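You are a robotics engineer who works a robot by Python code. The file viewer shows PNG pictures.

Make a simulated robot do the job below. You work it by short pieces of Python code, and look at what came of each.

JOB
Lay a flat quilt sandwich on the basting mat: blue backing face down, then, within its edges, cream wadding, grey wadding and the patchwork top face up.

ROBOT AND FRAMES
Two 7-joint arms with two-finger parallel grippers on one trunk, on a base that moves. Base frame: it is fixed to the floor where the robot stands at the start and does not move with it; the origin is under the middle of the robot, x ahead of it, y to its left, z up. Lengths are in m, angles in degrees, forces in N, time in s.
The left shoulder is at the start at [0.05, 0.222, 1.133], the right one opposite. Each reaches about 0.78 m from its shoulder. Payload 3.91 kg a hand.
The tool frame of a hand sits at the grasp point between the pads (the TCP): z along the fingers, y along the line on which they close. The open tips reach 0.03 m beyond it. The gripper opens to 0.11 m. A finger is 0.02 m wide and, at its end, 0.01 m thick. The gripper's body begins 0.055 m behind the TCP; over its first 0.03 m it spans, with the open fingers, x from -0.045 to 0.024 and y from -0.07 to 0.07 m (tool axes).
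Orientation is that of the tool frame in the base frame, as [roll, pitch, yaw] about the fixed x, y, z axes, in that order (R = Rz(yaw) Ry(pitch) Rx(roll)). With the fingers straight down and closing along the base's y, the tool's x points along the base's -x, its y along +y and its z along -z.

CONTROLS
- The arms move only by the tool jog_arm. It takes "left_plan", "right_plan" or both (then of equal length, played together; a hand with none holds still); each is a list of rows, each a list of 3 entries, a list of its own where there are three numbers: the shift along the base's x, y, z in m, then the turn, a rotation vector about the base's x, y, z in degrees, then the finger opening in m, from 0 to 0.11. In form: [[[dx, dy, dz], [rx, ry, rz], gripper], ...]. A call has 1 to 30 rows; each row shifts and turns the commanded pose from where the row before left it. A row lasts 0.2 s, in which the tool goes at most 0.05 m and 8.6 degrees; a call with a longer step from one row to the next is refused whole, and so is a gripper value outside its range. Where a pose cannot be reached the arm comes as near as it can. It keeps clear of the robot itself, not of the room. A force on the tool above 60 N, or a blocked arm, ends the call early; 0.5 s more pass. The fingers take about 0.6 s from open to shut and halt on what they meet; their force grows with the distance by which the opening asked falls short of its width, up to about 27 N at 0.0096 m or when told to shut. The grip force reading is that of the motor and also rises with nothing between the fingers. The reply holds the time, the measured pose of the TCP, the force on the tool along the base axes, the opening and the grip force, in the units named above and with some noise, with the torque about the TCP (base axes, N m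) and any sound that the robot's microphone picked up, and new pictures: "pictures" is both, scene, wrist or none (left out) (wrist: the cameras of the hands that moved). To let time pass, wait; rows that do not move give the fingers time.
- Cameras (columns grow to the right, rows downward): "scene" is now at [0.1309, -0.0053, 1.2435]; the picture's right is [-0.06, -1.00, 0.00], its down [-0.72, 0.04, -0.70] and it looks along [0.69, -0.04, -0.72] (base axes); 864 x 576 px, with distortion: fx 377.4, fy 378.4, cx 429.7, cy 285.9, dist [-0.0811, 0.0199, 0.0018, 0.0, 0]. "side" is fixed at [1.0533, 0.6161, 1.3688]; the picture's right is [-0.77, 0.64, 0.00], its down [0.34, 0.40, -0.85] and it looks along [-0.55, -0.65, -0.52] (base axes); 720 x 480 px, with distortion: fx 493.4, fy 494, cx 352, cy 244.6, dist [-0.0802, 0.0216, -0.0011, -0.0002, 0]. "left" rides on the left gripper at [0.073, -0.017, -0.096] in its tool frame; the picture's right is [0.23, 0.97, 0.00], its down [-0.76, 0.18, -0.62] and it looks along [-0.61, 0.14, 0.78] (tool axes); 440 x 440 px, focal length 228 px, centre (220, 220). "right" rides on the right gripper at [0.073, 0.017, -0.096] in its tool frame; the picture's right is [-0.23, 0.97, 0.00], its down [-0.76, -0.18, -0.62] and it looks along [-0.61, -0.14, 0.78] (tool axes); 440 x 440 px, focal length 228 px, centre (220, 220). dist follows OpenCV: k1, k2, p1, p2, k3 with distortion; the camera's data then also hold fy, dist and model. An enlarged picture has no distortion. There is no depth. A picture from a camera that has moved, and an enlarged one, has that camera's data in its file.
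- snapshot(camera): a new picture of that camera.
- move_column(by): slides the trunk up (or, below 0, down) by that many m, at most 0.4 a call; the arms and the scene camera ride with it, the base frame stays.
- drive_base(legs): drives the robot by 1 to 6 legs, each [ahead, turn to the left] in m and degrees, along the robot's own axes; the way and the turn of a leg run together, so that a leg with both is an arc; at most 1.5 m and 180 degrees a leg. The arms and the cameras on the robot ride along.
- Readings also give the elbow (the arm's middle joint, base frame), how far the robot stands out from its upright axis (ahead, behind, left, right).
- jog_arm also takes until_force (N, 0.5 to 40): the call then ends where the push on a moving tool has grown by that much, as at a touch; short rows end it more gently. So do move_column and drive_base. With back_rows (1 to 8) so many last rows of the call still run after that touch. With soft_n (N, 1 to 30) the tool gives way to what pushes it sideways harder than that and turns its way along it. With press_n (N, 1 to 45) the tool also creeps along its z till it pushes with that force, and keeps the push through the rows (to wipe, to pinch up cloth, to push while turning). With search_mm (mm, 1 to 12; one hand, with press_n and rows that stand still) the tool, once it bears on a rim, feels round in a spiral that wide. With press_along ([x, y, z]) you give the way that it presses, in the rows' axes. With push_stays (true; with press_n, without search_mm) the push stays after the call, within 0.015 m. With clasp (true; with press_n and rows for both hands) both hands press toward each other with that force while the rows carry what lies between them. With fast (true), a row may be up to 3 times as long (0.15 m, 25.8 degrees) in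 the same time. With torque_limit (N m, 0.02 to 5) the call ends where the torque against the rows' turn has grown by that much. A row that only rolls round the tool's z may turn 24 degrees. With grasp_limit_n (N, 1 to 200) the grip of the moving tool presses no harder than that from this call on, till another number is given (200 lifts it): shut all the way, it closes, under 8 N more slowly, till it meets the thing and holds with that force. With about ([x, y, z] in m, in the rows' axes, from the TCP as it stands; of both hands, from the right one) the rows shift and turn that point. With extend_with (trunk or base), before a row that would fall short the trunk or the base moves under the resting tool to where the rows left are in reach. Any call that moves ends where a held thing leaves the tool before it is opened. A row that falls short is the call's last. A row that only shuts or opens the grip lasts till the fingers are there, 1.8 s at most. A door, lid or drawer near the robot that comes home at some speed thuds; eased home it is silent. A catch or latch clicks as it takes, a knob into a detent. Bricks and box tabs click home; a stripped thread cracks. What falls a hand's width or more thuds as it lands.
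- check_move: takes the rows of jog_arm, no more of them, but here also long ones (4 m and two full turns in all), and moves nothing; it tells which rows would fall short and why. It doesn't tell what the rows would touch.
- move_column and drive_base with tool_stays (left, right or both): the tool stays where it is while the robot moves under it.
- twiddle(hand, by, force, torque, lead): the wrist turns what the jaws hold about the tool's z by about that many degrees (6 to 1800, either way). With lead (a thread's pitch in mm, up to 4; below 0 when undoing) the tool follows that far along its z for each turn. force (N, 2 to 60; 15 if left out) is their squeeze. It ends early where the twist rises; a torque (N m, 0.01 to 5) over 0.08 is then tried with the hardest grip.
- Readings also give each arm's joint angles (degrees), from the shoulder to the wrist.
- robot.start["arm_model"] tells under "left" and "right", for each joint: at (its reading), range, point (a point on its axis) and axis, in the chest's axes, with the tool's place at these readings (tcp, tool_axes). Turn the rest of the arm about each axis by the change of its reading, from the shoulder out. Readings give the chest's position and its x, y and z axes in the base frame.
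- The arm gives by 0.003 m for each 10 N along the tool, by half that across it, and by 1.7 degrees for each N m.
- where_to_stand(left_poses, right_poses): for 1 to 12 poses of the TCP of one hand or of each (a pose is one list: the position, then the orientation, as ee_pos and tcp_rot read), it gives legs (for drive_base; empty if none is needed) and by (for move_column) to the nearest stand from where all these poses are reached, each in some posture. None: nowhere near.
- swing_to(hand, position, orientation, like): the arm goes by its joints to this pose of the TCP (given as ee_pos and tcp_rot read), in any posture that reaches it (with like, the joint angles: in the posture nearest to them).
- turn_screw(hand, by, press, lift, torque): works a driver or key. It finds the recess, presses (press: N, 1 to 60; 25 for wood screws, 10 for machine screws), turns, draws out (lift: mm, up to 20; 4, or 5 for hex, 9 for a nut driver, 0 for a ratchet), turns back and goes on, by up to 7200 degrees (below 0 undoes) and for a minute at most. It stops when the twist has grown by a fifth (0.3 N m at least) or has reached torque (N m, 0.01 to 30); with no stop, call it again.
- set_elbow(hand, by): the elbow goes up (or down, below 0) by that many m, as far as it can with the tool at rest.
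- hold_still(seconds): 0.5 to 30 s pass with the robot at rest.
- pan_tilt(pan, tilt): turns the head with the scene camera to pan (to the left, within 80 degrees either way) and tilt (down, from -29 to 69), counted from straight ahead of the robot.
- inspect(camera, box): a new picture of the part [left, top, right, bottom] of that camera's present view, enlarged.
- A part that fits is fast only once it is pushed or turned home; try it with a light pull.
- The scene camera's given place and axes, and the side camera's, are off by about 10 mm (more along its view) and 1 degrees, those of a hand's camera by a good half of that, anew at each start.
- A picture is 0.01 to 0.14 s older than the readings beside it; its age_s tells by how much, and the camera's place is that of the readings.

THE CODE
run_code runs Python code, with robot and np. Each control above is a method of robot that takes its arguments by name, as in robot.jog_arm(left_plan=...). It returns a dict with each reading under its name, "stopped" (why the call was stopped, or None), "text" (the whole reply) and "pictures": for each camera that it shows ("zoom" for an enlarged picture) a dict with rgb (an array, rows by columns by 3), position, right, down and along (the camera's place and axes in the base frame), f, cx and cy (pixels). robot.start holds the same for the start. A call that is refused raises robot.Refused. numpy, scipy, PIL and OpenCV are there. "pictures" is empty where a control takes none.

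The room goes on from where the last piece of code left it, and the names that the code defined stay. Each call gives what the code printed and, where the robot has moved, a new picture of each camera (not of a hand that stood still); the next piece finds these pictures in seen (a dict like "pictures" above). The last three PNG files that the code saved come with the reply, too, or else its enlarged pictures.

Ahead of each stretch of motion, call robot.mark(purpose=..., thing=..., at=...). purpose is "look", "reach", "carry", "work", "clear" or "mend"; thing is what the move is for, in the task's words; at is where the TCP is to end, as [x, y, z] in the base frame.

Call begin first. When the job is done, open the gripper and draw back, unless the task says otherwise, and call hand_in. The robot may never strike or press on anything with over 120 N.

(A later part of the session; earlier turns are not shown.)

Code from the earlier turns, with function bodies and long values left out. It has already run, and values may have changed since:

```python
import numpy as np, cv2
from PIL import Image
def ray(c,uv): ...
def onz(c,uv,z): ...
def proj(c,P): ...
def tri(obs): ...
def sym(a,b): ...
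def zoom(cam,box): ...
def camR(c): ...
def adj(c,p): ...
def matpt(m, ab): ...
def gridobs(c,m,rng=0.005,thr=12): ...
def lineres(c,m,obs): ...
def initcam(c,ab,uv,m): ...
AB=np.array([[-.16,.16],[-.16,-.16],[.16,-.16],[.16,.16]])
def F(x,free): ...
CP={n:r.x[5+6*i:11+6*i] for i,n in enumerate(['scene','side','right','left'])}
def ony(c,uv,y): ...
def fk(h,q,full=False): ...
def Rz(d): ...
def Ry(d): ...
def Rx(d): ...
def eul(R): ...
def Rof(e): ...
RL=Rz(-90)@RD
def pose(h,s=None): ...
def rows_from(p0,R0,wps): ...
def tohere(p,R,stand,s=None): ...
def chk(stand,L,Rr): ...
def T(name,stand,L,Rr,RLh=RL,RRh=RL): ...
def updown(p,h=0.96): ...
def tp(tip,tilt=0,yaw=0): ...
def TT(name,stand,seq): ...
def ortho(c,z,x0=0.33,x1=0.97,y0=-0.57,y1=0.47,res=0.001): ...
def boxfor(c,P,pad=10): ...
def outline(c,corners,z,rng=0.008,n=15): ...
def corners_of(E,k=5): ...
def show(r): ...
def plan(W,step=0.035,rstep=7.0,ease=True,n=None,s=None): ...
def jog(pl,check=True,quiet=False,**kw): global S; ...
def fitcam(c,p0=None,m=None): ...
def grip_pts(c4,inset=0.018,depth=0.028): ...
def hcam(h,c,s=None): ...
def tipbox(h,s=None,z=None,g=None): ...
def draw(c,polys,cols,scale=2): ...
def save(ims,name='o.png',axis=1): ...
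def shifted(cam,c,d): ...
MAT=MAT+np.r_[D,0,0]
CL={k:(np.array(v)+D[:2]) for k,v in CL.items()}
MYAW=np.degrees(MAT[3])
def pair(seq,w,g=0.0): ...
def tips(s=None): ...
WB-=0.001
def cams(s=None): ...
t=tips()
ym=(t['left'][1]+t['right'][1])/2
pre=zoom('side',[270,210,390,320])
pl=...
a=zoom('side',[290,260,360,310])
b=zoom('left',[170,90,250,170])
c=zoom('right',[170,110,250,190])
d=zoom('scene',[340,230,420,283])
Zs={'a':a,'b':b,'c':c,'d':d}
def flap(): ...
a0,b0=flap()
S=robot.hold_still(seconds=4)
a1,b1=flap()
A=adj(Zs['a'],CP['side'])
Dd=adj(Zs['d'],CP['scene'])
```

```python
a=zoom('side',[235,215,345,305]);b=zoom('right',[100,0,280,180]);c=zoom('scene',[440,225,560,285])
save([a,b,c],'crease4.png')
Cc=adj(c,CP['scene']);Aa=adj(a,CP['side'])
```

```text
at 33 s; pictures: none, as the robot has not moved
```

View /workdir/runs/start0/crease4.png

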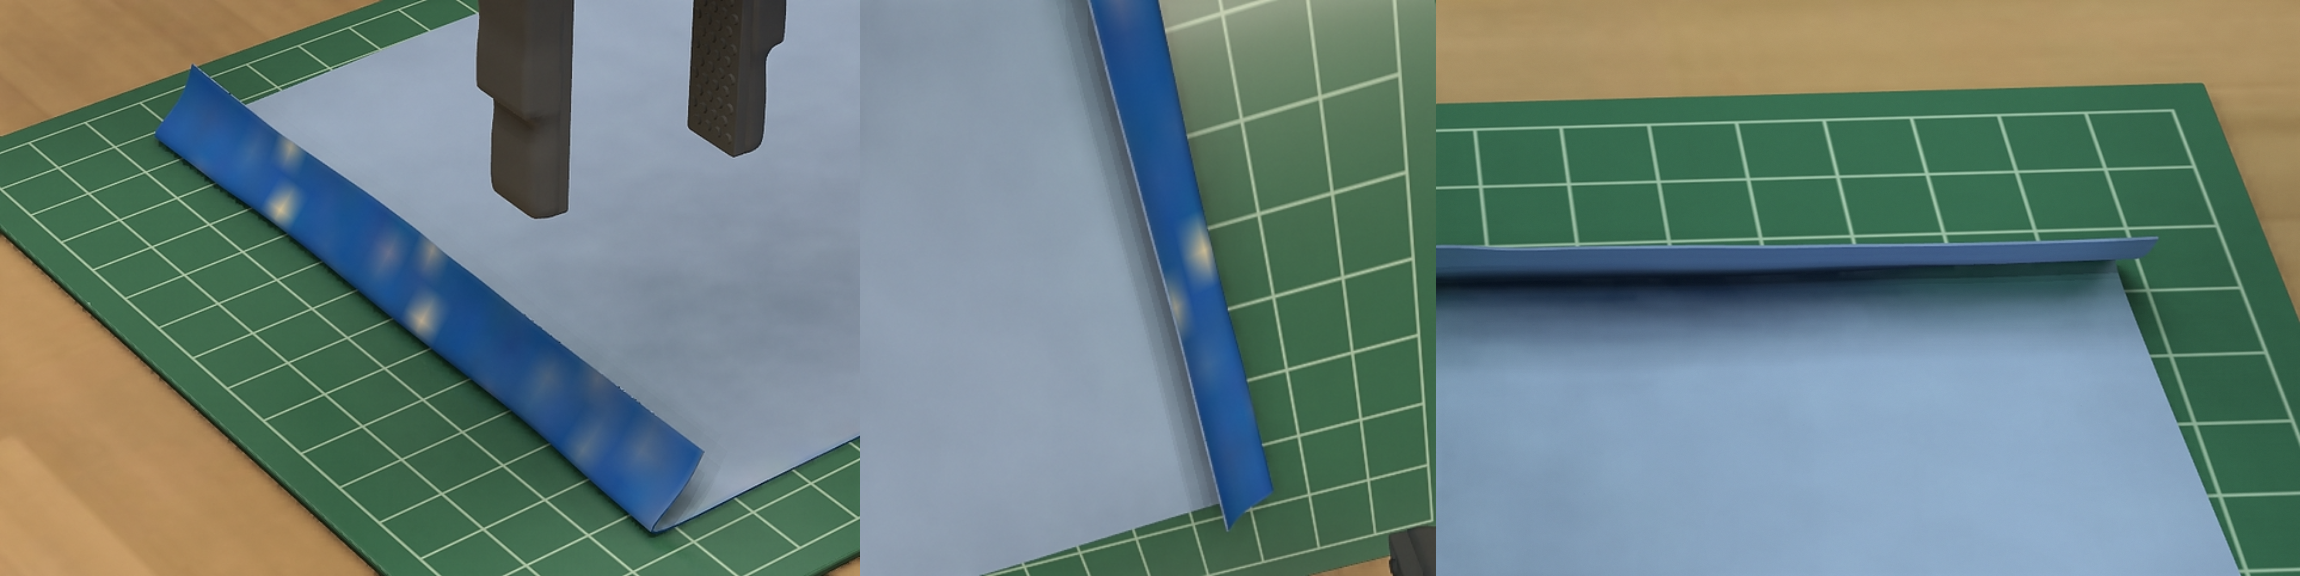

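```python
def save(ims,name='o.png',axis=1):
    ims=[i['rgb'] if isinstance(i,dict) else i for i in ims]
    if axis==1: H=max(i.shape[0] for i in ims); ims=[cv2.resize(i,(int(i.shape[1]*H/i.shape[0]),H)) for i in ims]
    else: Wd=max(i.shape[1] for i in ims); ims=[cv2.resize(i,(Wd,int(i.shape[0]*Wd/i.shape[1]))) for i in ims]
    im=np.concatenate(ims,axis); k=min(1,1980/max(im.shape[:2]))
    if k<1: im=cv2.resize(im,None,fx=k,fy=k,interpolation=cv2.INTER_AREA)
    Image.fromarray(im).save(name)
print('right crease',onz(Aa,(157*720/860,137*720/860),0.856),tri([(Aa,(193*720/860,65*720/860)),(Cc,(2157-1436,238))]))
ym=-0.0535; w=0.236
seq=[(0.628,ym,0.905,8,MYAW,0.0),(0.620,ym,0.870,10,MYAW,0.0),(0.633,ym,0.8625,10,MYAW,0.0),(0.651,ym,0.868,6,MYAW,0.0),(0.663,ym,0.867,2,MYAW,0.0),(0.669,ym,0.860,0,MYAW,0.0)]
pl=plan(pair(seq,w),step=0.011,rstep=3);print(len(pl['left_plan']))
robot.mark(purpose='mend',thing='blue backing',at=[0.671,0.0645,0.885])
r=jog(pl)
if r:
    print(tips())
    save([zoom('side',[230,200,370,320]),zoom('left',[140,90,320,270]),zoom('right',[140,70,320,250])],'m1.png')
```

```text
right crease [ 0.6612 -0.1881  0.856 ] (array([ 0.6446, -0.1902,  0.8758]), array([0.0003, 0.0003]))
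19
left pos [0.67, 0.0629, 0.8886] rot [179.9, 0.2, 89.2] F [0.9, -0.4, -0.1] M [0.0, 0.02, 0.03] gap 0.0 grip 20.8 q [85.1, 7.5, -94.0, 50.1, 89.3, -83.2, -48.1]
right pos [0.6696, -0.1717, 0.8911] rot [179.6, -0.4, 89.0] F [0.1, -0.4, 0.1] M [0.01, -0.02, 0.03] gap 0.0 grip 21.0 q [91.3, 24.0, -105.6, 61.5, -81.6, 77.0, -52.5]
stopped None base [0.1, 0.0003, 0.2] chest [0.1001, 0.0002, 1.1391] t 37.0
{'left': array([0.6701, 0.0628, 0.8586]), 'right': array([ 0.6698, -0.1715,  0.8611])}
at 37 s; pictures: scene, right, left, side, m1.png
```

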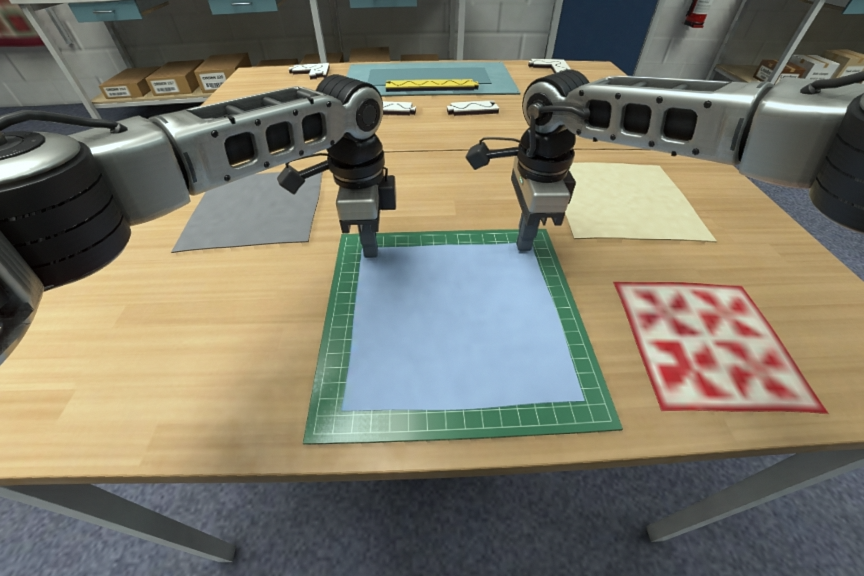

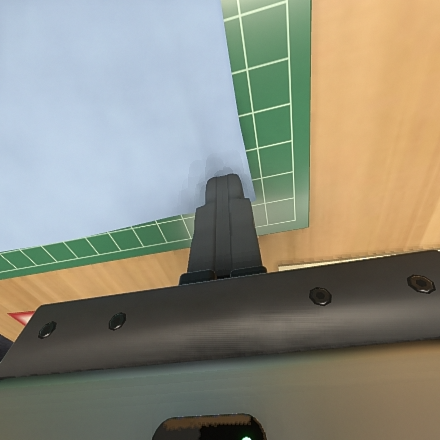

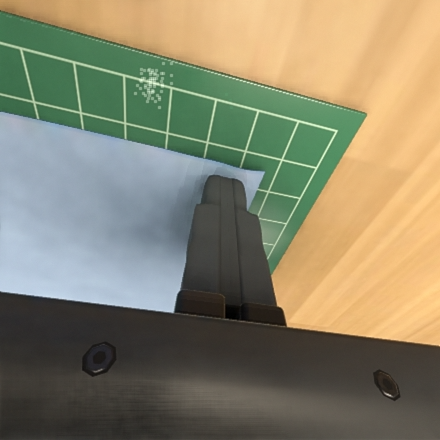

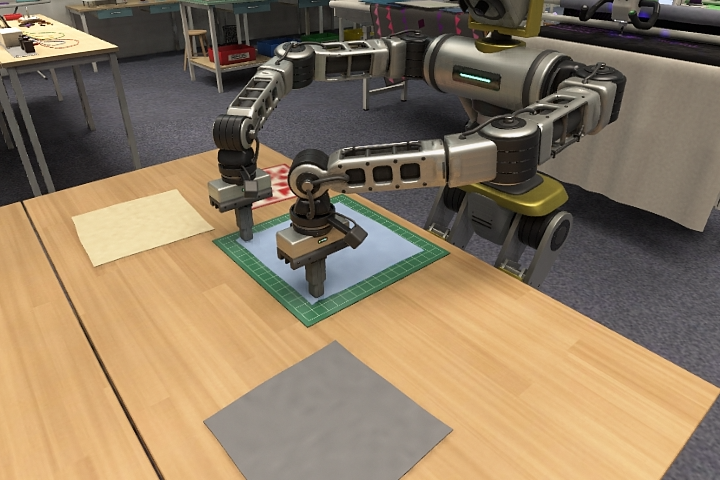

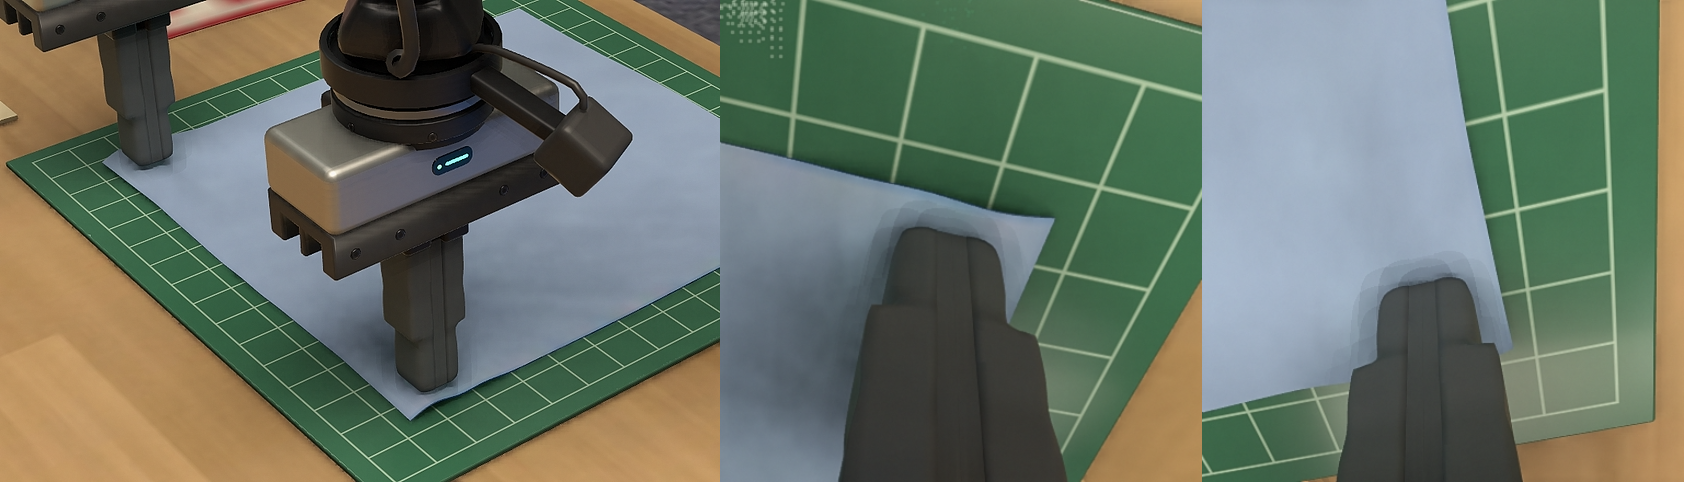

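```python
rows=[[[0,0,-0.001],[0,0,0],0.0]]+[[[0,0,0],[0,0,0],0.0]]*4
r=jog({'left_plan':rows,'right_plan':rows},check=False,press_n=8)
print(tips())
p1=zoom('side',[285,275,345,315])
# test the way on to the cream wadding from a few stands
a,b,yw=grip_pts(CL['cream'],inset=0.018,depth=0.028);print(a,b,yw)
def leg_end(x,y,h,d,t):
    if abs(t)<1e-6: return x+d*np.cos(np.radians(h)),y+d*np.sin(np.radians(h)),h
    r_=d/np.radians(t); return x+r_*(np.sin(np.radians(h+t))-np.sin(np.radians(h))),y-r_*(np.cos(np.radians(h+t))-np.cos(np.radians(h))),h+t
def TW(name,stand,W,pre=None):
    pl={}
    for h in W:
        w=([] if pre is None else [(p,R,0.04) for p,R,_ in pre[h]])+[(*tohere(p,R,stand),0.04) for p,R,_ in W[h]]
        pl[h+'_plan']=rows_from(*pose(h),w)
    print(name,np.round(stand,3),'->',robot.check_move(**pl)['text'][:260].replace('\n',' | '))
mid=(a+b)/2; wc=np.linalg.norm(a-b)
up=pair([(0.62,-0.05,0.96,0,0)],0.22)
for legs in ([[0.14,-25]],[[0.15,-25]],[[0.15,-28]],[[0.16,-25]],[[0,-25],[0.13,0]],[[0,-22],[0.14,0]],[[0,-25],[0.15,0]],[[0.03,-22],[0.12,0]]):
    st=(0.1,0,0)
    for d,t in legs: st=leg_end(*st,d,t)
    TW(str(legs),(*st,0),pair([(*mid,0.93,0,yw),(*mid,0.853,0,yw),(*mid,0.95,0,yw),(mid[0]+.01,mid[1],1.08,15,yw)],wc),up)
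```

```text
left pos [0.6705, 0.0626, 0.8846] rot [179.6, 0.1, 89.3] F [-1.3, 0.7, 9.3] M [0.0, 0.04, 0.02] gap 0.0 grip 20.9 q [84.5, 7.3, -94.0, 49.7, 88.7, -82.6, -48.2]
right pos [0.6691, -0.173, 0.8843] rot [179.9, -0.3, 89.0] F [-0.4, -0.7, 7.8] M [-0.08, 0.06, -0.01] gap 0.0 grip 20.7 q [90.4, 23.4, -105.6, 60.2, -81.7, 76.7, -53.1]
stopped None base [0.1, 0.0004, 0.2] chest [0.0977, 0.0008, 1.1392] t 38.3
{'left': array([0.6707, 0.0625, 0.8546]), 'right': array([ 0.6692, -0.1728,  0.8543])}
[ 0.7235 -0.2856] [ 0.7073 -0.4942] -4.443502671522481
[[0.14, -25]] [  0.236  -0.03  -25.      0.   ] -> every row is in reach
[[0.15, -25]] [  0.245  -0.032 -25.      0.   ] -> every row is in reach
[[0.15, -28]] [  0.244  -0.036 -28.      0.   ] -> every row is in reach
[[0.16, -25]] [  0.255  -0.034 -25.      0.   ] -> every row is in reach
[[0, -25], [0.13, 0]] [  0.218  -0.055 -25.      0.   ] -> every row is in reach
[[0, -22], [0.14, 0]] [  0.23   -0.052 -22.      0.   ] -> every row is in reach
[[0, -25], [0.15, 0]] [  0.236  -0.063 -25.      0.   ] -> every row is in reach
[[0.03, -22], [0.12, 0]] [  0.241  -0.051 -22.      0.   ] -> every row is in reach
at 38 s; pictures: scene, right, left, side, 140_zoom.png
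```

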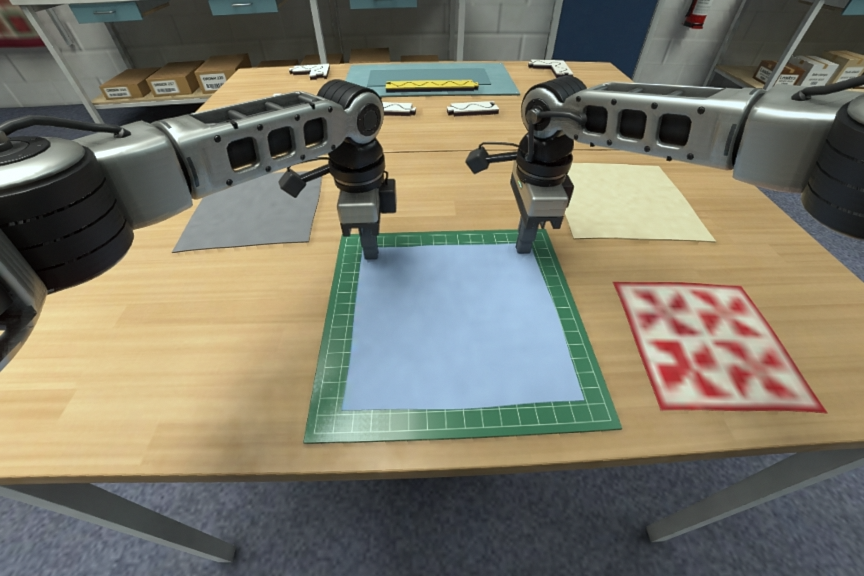

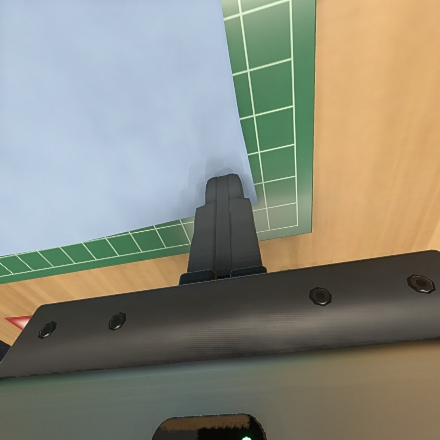

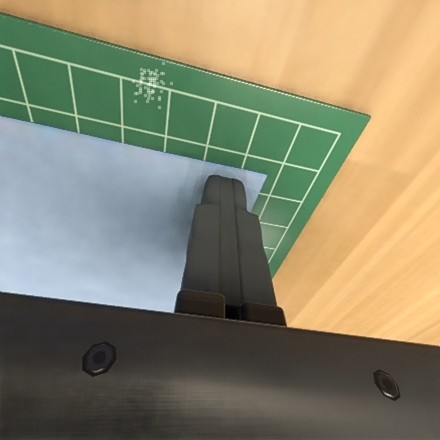

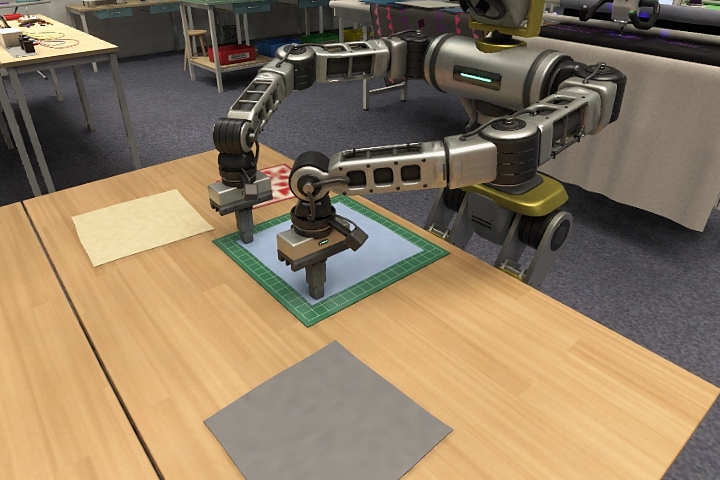

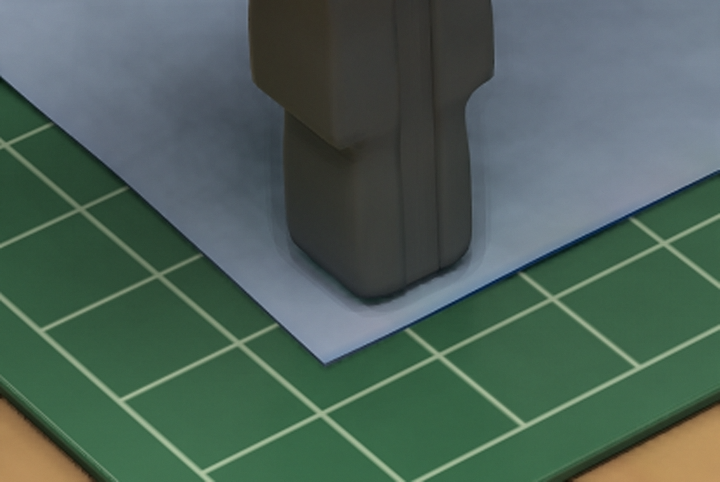

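```python
LEG=[0.135,-25]
st=(*leg_end(*S['robot x, y, heading'],*LEG),0); print(st)
Wt=pair([(*mid,0.925,0,yw,0.04)],wc)
t=tips()
W={h:[(pose(h)[0]+[0,0,0.025],pose(h)[1],0.0),(*tohere(Wt[h][0][0],Wt[h][0][1],st),0.04)] for h in Wt}
pl=plan(W,step=0.025,rstep=5);print(len(pl['left_plan']))
robot.mark(purpose='clear',thing='blue backing',at=[float(v) for v in W['left'][-1][0]])
r=jog(pl)
if r:
    a1=zoom('side',[200,180,460,340]);c1=zoom('scene',[295,215,635,450]);save([a1,c1],'m2.png'); save([zoom('side',[270,255,370,320]),zoom('side',[220,210,320,275])],'m3.png')
```

```text
(np.float64(0.23085730158030865), np.float64(-0.02813150582936423), -24.8, 0)
8
left pos [0.6558, -0.0243, 0.9514] rot [-179.7, -0.1, 110.7] F [-0.1, -0.5, 0.8] M [-0.01, 0.01, -0.01] gap 0.0403 grip 0.1 q [89.9, -6.6, -89.2, 39.6, 89.5, -90.7, -23.3]
right pos [0.7305, -0.219, 0.9506] rot [179.9, 0.4, 110.7] F [0.9, 0.1, 0.8] M [-0.02, 0.03, 0.0] gap 0.0404 grip 0.0 q [92.7, 12.2, -101.6, 25.7, -79.3, 87.5, -97.5]
stopped None base [0.1, 0.0004, 0.2] chest [0.099, 0.0002, 1.139] t 40.6
at 41 s; pictures: scene, right, left, side, m2.png, m3.png
```

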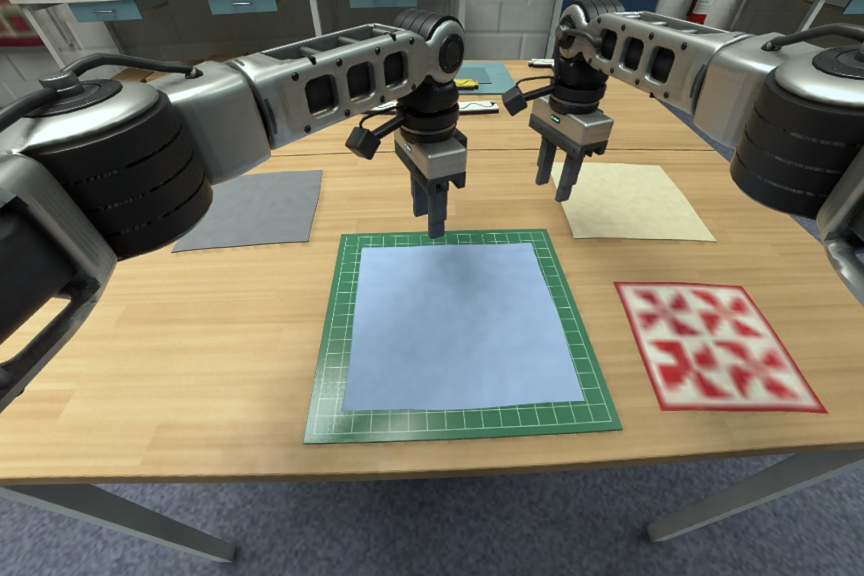

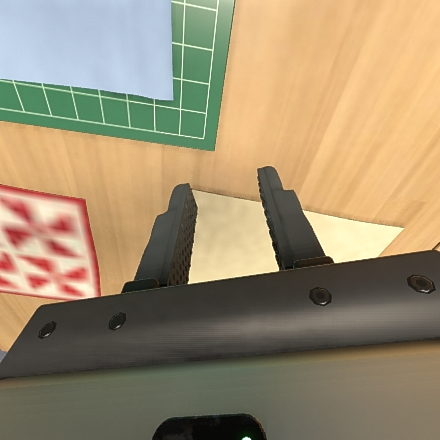

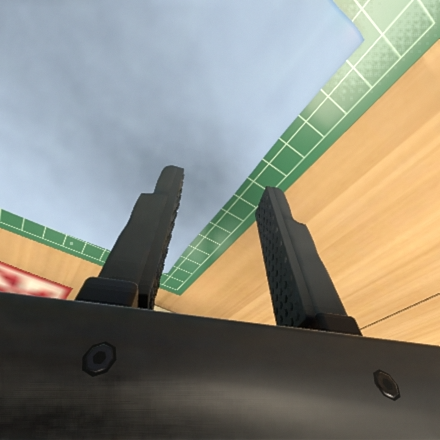

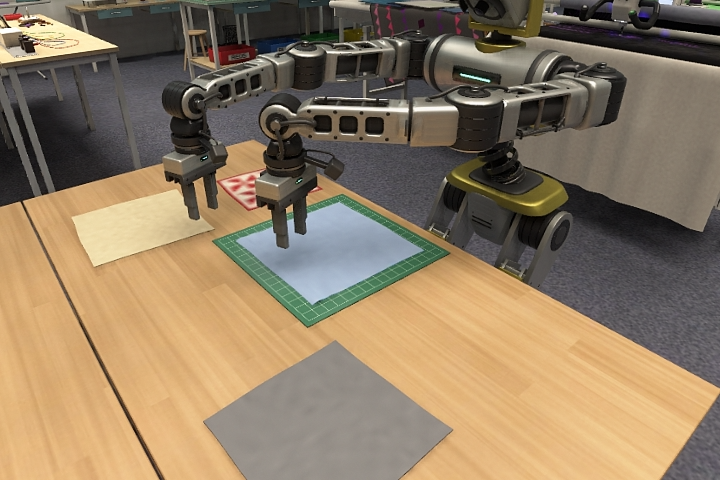

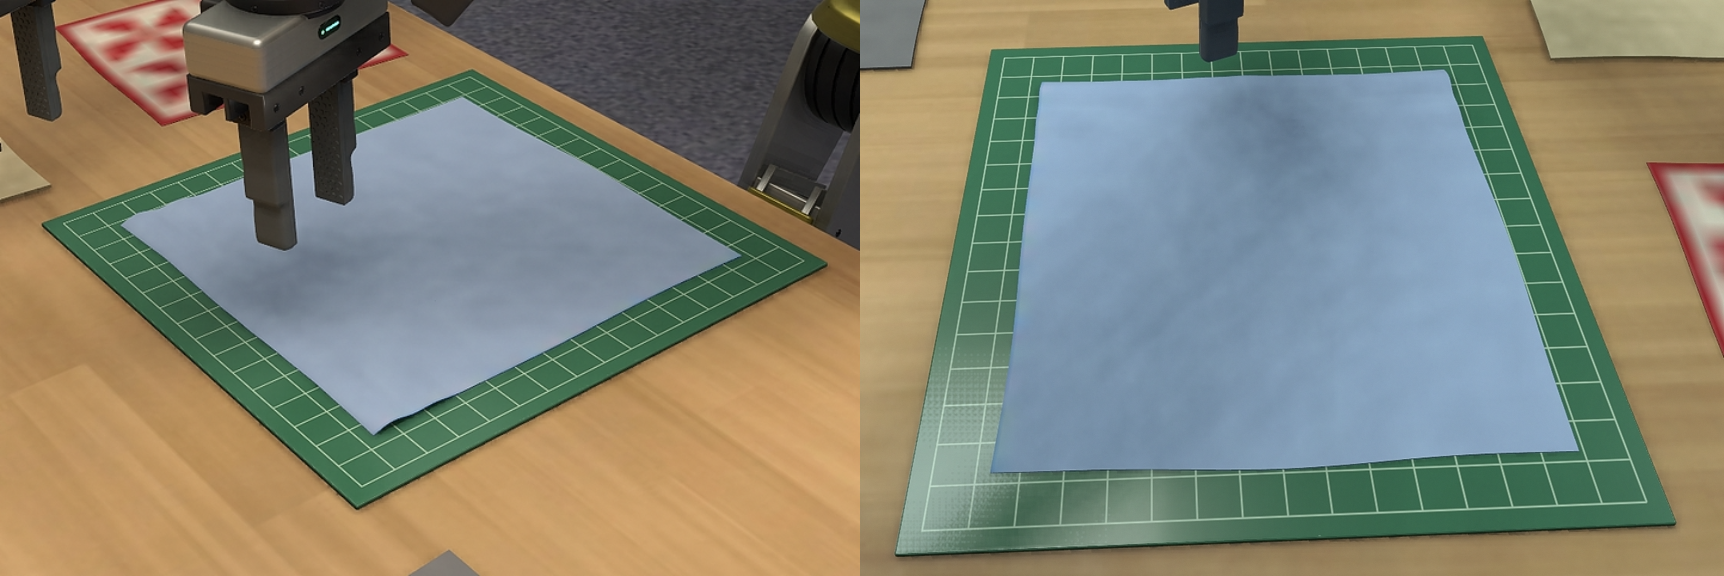

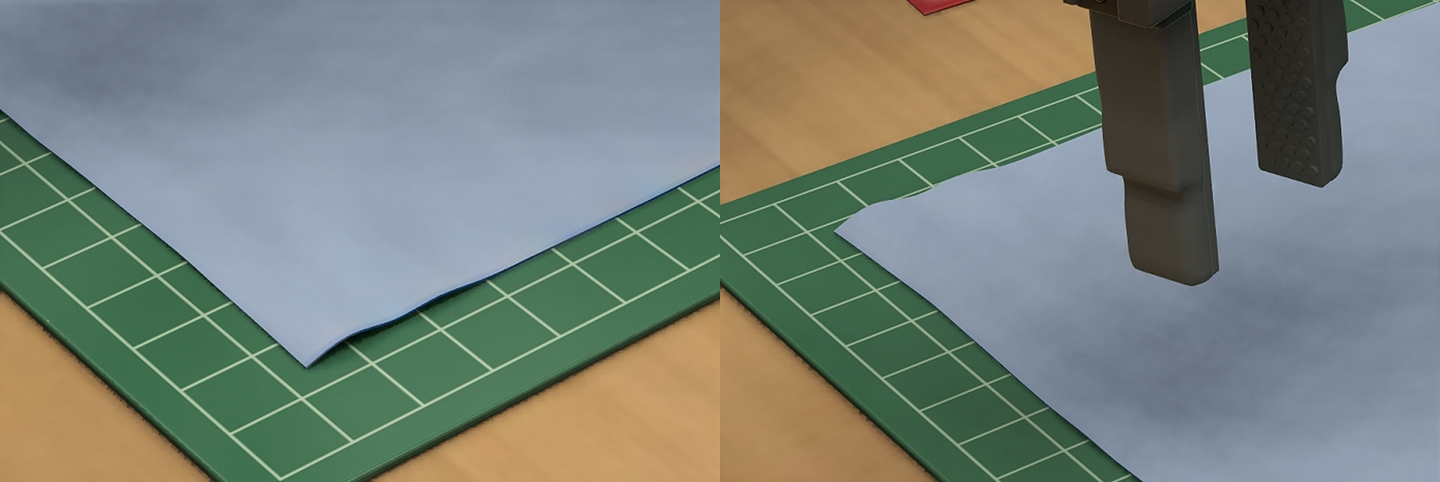

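```python
def matcams():
    c=zoom('scene',boxfor(adj(robot.snapshot(camera='scene')['pictures']['scene'],CP['scene']),matpt(MAT,AB*17/16)))
    return c,zoom('side',[200,180,460,340])
cs,cd=matcams()
p,n,sv=fitcam(cs,CP['scene']);print(p[:3]-CP['scene'][:3],np.degrees(p[3:]-CP['scene'][3:]),n,sv)
g0=[[0.423,0.081],[0.4176,-0.188],[0.688,-0.190],[0.691,0.078]]
EB={}
for nm,c in (('scene',adj(cs,CP['scene'])),('side',adj(cd,CP['side']))):
    E=outline(c,g0,0.8552,rng=0.007);K=corners_of(E);EB[nm]=E;print(nm,K.round(4).tolist(),K.mean(0))
    for e in E: print('   ',np.round(e[::2].T,4).tolist())
robot.mark(purpose='reach',thing='cream wadding',at=[0.7235,-0.2856,0.955])
S=robot.drive_base(legs=[LEG]); show(S); print(tips())
```

```text
[ 0.0003 -0.0001 -0.0001] [-0.0067  0.0065 -0.0025] 153 0.14050360793762393
scene [[0.4222, 0.0829], [0.4181, -0.1875], [0.6862, -0.1909], [0.6891, 0.0777]] [ 0.5539 -0.0545]
    [[0.4215, 0.4206, 0.4191, 0.4168, 0.4166, 0.4179, 0.4186, 0.4179], [0.0676, 0.033, -0.0016, -0.0361, -0.0707, -0.1054, -0.14, -0.1745]]
    [[0.4311, 0.4659, 0.5006, 0.5354, 0.5701, 0.6049, 0.6397, 0.6745], [-0.1888, -0.1894, -0.1926, -0.1931, -0.1939, -0.1906, -0.1902, -0.1913]]
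    [[0.6868, 0.6857, 0.6866, 0.6877, 0.6879, 0.6878, 0.688, 0.6889], [-0.1766, -0.1421, -0.1077, -0.0732, -0.0388, -0.0043, 0.0302, 0.0646]]
    [[0.6776, 0.6431, 0.6087, 0.5742, 0.5398, 0.5054, 0.4709, 0.4364], [0.0778, 0.0778, 0.0782, 0.079, 0.086, 0.0866, 0.0869, 0.0812]]
side [[0.4205, 0.0814], [0.4189, -0.1877], [0.6871, -0.1961], [0.6901, 0.074]] [ 0.5542 -0.0571]
    [[0.4222, 0.4213, 0.4199, 0.4166, 0.4159, 0.4186, 0.4193, 0.4186], [0.0676, 0.033, -0.0016, -0.0361, -0.0707, -0.1054, -0.14, -0.1746]]
    [[0.4311, 0.4659, 0.5006, 0.5354, 0.5702, 0.6049, 0.6397, 0.6744], [-0.1884, -0.191, -0.1912, -0.1904, -0.1828, -0.1899, -0.1933, -0.195]]
    [[0.6875, 0.6861, 0.6872, 0.6881, 0.6885, 0.6882, 0.6885, 0.6902], [-0.1766, -0.1421, -0.1077, -0.0732, -0.0388, -0.0043, 0.0302, 0.0646]]
    [[0.6776, 0.6431, 0.6087, 0.5742, 0.5398, 0.5053, 0.4708, 0.4364], [0.0743, 0.0768, 0.0784, 0.0791, 0.0788, 0.0785, 0.0792, 0.081]]
left pos [0.7192, -0.2332, 0.9515] rot [-179.8, -0.2, 90.4] F [0.7, 0.2, -0.7] M [0.01, -0.01, 0.0] gap 0.0403 grip 0.1 q [89.9, -6.6, -89.2, 39.6, 89.5, -90.7, -23.4]
right pos [0.722, -0.4411, 0.95] rot [179.9, 0.3, 90.4] F [-0.4, 0.6, 0.1] M [0.01, 0.01, 0.02] gap 0.0404 grip 0.0 q [92.7, 12.2, -101.6, 25.8, -79.3, 87.4, -97.4]
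stopped stopped in leg 1: the robot was blocked (the scanner: something stands in the base's way); the commanded pose is now the measured one base [0.2066, -0.0194, -20.0] chest [0.2052, -0.0179, 1.1394] t 46.3
{'left': array([ 0.7191, -0.2331,  0.9215]), 'right': array([ 0.7221, -0.4413,  0.92  ])}
at 46 s; pictures: scene, right, left, side, 158_zoom.png, 159_zoom.png
```

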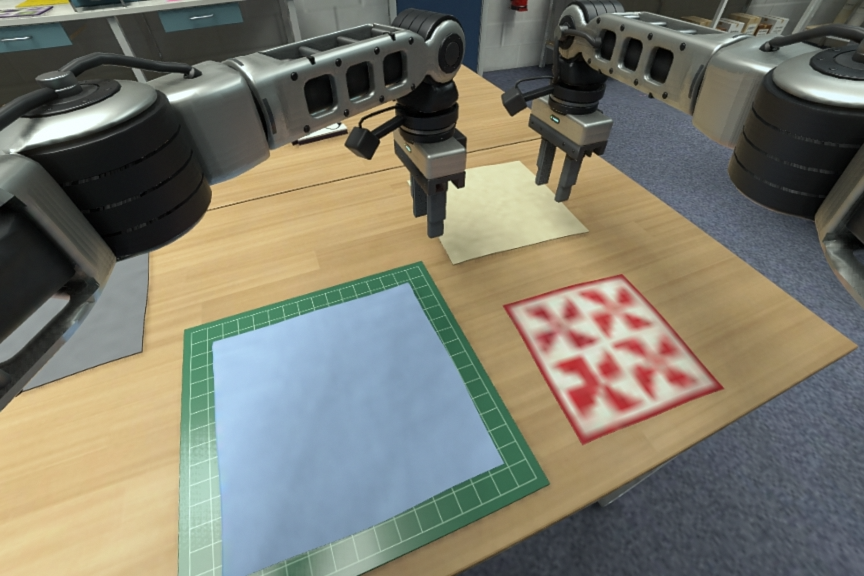

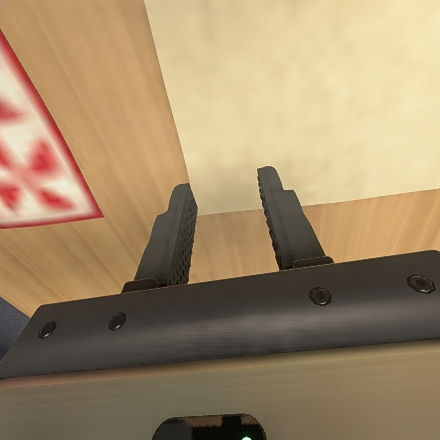

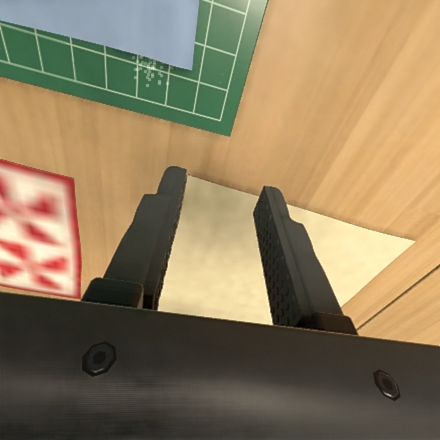

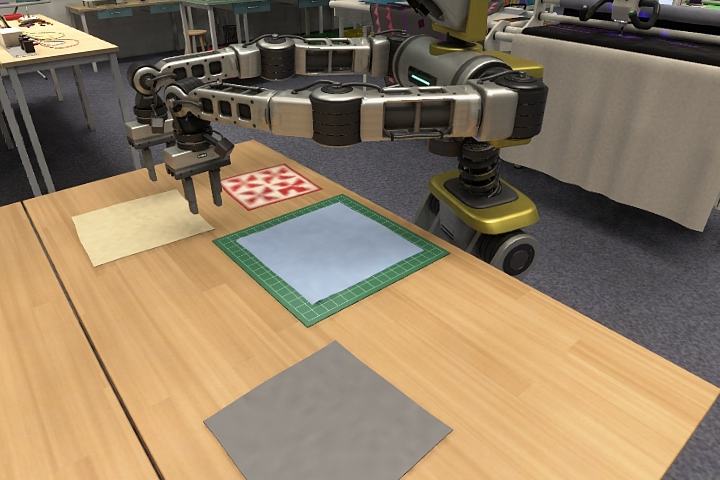

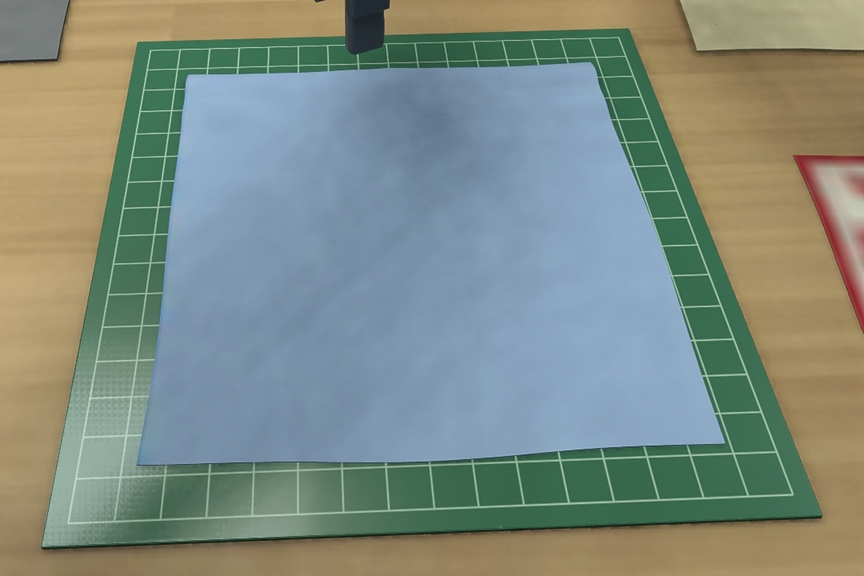

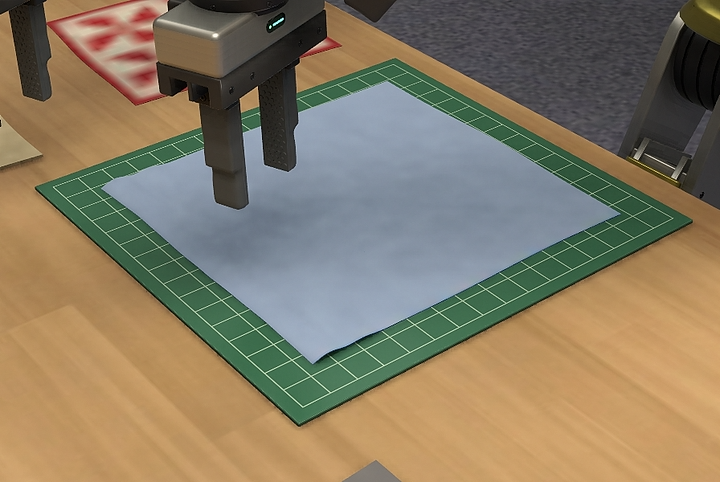

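```python
print(S['text'][-600:])
def tp2(tip,tilt=0,yaw=0,lean=0):
    R=Rz(yaw)@Ry(-tilt)@Rx(lean)@RL; return np.array(tip,float)-0.03*R[:,2],R
for h,p in (('left',a),('right',b)):
    for lean in (0,-5,-10,-15,-20):
        w=[(*tp2([*p,z],tl,yw,lean),0.04) for z,tl in ((0.88,0),(0.853,0),(0.95,0),(1.07,15))]
        print(h,lean,robot.check_move(**{h+'_plan':rows_from(*pose(h),w)})['text'][:250])
```

```text
01, 0.01, 0.02]
right_finger_gap: 0.0404
right_finger_force: 0.0
right_joint angles: [92.7, 12.2, -101.6, 25.8, -79.3, 87.4, -97.4]
right_elbow: [0.4345, -0.3879, 1.147]
trunk travel left (down, up): [-0.381, 0.102]
robot x, y, heading: [0.2066, -0.0194, -20.0]
stands out: [0.691, 0.293, 0.293, 0.326]
chest position: [0.2052, -0.0179, 1.1394]
chest axes: [[0.9392, -0.3433, 0.0], [0.3433, 0.9392, 0.0], [0.0, 0.0, 1.0]]
head pan, tilt: [-3.3, 45.9]
stops so far: 1
stopped in leg 1: the robot was blocked (the scanner: something stands in the base's way); the commanded pose is now the measured one
left 0 left hand would fall short: row 1, 2, 3, 4 (row 1: joint 2 at its end (1 is at the shoulder); short by 0.03 m and 2.0 degrees; another posture of the arm reaches the last pose; with extend_with the robot looks for a place from which the rows are in r
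left -5 left hand would fall short: row 1, 2, 3 (row 1: joint 2 at its end (1 is at the shoulder); short by 0.01 m and 1.0 degrees; another posture of the arm reaches the last pose; with extend_with the robot looks for a place from which the rows are in reac
left -10 every row is in reach
left -15 every row is in reach
left -20 every row is in reach
right 0 right hand would fall short: row 2, 3 (row 2: the arm is stretched; short by 0.028 m and 0.0 degrees; another posture of the arm reaches the last pose; with extend_with the robot looks for a place from which the rows are in reach)
right -5 every row is in reach
right -10 every row is in reach
right -15 every row is in reach
right -20 every row is in reach
at 46 s; pictures: scene, side
```

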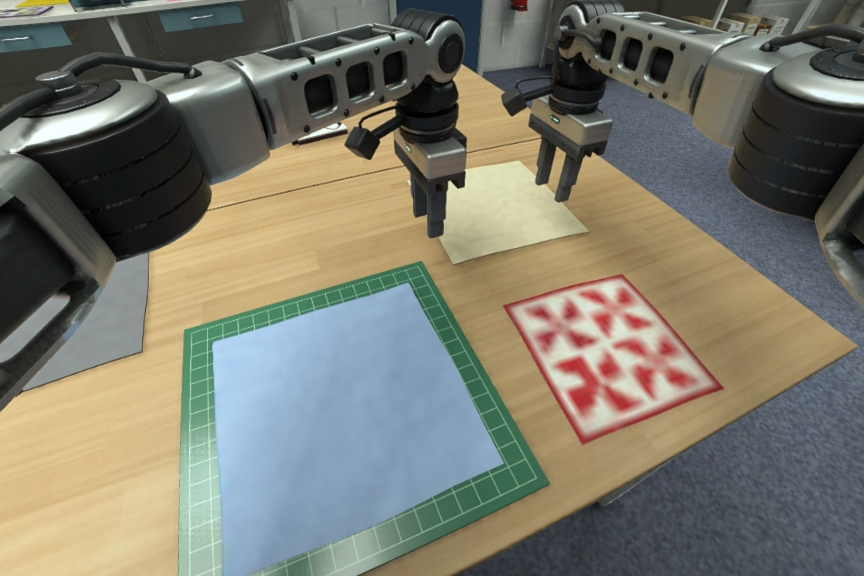

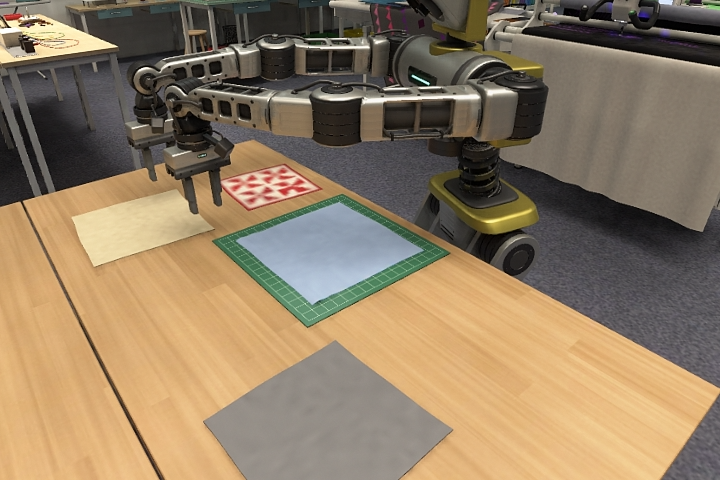

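```python
H0=0.0
def scp(s=None):
    s=s or S; Rh=Rz(s['robot x, y, heading'][2]); p=CP['scene']; return np.r_[Rh@p[:3],Rh@p[3:]]
c=robot.snapshot(camera='scene')['pictures']['scene']
zz=zoom('scene',boxfor(adj(c,scp()),matpt(MAT,AB*17/16)))
p,n,sv=fitcam(zz,scp());print('scene drift',p[:3]-scp()[:3],np.degrees(p[3:]-scp()[3:]),n,sv)
cc=adj(c,scp()); print(onz(cc,(453,263),0.854),onz(cc,(588,232),0.854),CL['cream'])
LEAN={'left':-11,'right':-6}
def pair(seq,w,g=0.0,lean=None):
    lean=lean or LEAN
    W={'left':[],'right':[]}
    for q in seq:
        x,y,z,t,yw=q[:5]; gg=q[5] if len(q)>5 else g; e=Rz(yw)@[0,w/2,0]
        W['left'].append((*tp2(np.array([x,y,z])+e,t,yw,lean['left']),gg)); W['right'].append((*tp2(np.array([x,y,z])-e,t,yw,lean['right']),gg))
    return W
here=pair([(*mid,0.88,0,yw),(*mid,0.853,0,yw),(mid[0],mid[1],0.95,0,yw),(mid[0]-0.01,mid[1],1.07,15,yw)],wc)
lay=[(0.68,-0.055,1.07,15,-0.7),(0.66,-0.055,1.03,10,-0.7),(0.56,-0.055,0.94,5,-0.7),(0.48,-0.055,0.862,0,-0.7),(0.44,-0.055,0.86,0,-0.7),(0.44,-0.055,0.92,0,-0.7)]
for st in [(0.1,0,0,0),(0.12,-0.001,-3.8,0),(0.14,-0.003,-7.5,0)]:
    TW('lay',st,pair(lay,wc),here)
```

```text
scene drift [ 0.0009 -0.0011 -0.0001] [0.02   0.0268 0.0147] 140 0.13624138617018292
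[ 0.6977 -0.2662  0.854 ] [ 0.6761 -0.5053  0.854 ] [[ 0.697  -0.2655]
 [ 0.678  -0.51  ]
 [ 0.9224 -0.528 ]
 [ 0.9413 -0.285 ]]
lay [0.1 0.  0.  0. ] -> every row is in reach
lay [ 0.12  -0.001 -3.8    0.   ] -> every row is in reach
lay [ 0.14  -0.003 -7.5    0.   ] -> every row is in reach
at 46 s; pictures: scene, side, 174_zoom.png
```

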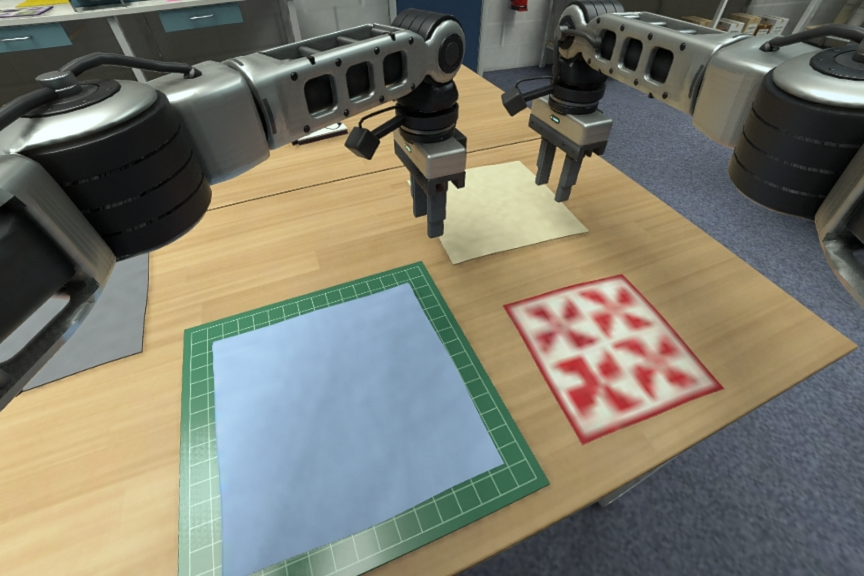

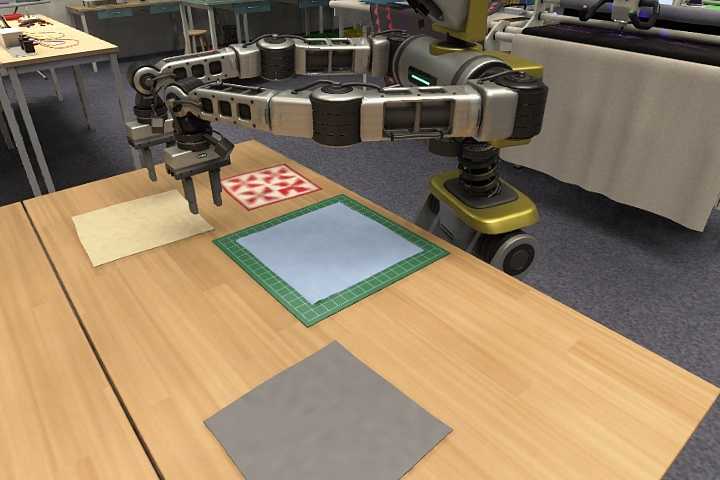

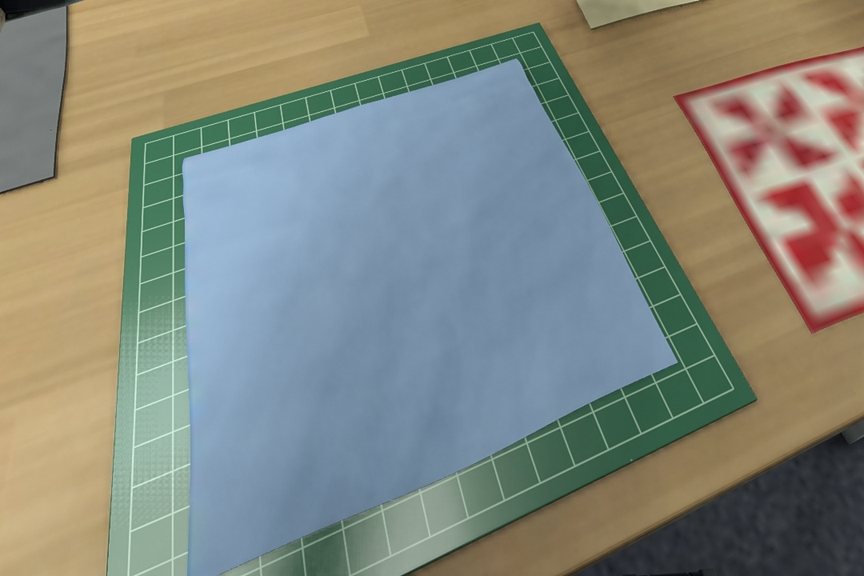

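```python
a,b,yw=grip_pts(CL['cream'],inset=0.018,depth=0.030); mid=(a+b)/2+[0,-0.001]; wc=np.linalg.norm(a-b)
pl=plan(pair([(mid[0]+0.002,mid[1]+0.008,0.895,0,yw+0.5),(*mid,0.866,0,yw)],wc,g=0.04),step=0.025,rstep=5);print(len(pl['left_plan']))
robot.mark(purpose='reach',thing='cream wadding',at=[float(a[0]),float(a[1])+0.005,0.884])
r=jog(pl)
def handview(name,c4,z,box=(130,100,330,300)):
    ims=[]
    for h in ('left','right'):
        c=hcam(h,zoom(h,list(box)))
        ims.append(draw(c,tipbox(h)+tipbox(h,z=z)+[np.c_[np.array(c4),np.full(4,z)]],[(255,0,0)]*2+[(255,0,255)]*2+[(0,160,0)],scale=1.6))
    save(ims,name)
if r: print(tips()); handview('h1.png',CL['cream'],0.8545)
```

```text
7
left pos [0.7248, -0.281, 0.896] rot [-179.9, 10.9, 85.2] F [-0.6, 0.6, 0.1] M [0.05, -0.01, 0.02] gap 0.0403 grip 0.1 q [82.7, -15.1, -85.3, 22.4, 88.0, -77.4, -38.0]
right pos [0.707, -0.494, 0.8953] rot [-179.9, 6.0, 85.9] F [-0.3, -0.1, 0.4] M [-0.01, 0.01, 0.03] gap 0.0404 grip 0.0 q [87.1, 12.5, -104.3, 19.6, -82.9, 81.5, -98.6]
stopped None base [0.2065, -0.0194, -20.0] chest [0.2051, -0.018, 1.1394] t 48.2
{'left': array([ 0.7243, -0.2866,  0.8665]), 'right': array([ 0.7067, -0.4971,  0.8655])}
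at 48 s; pictures: scene, right, left, side, h1.png
```

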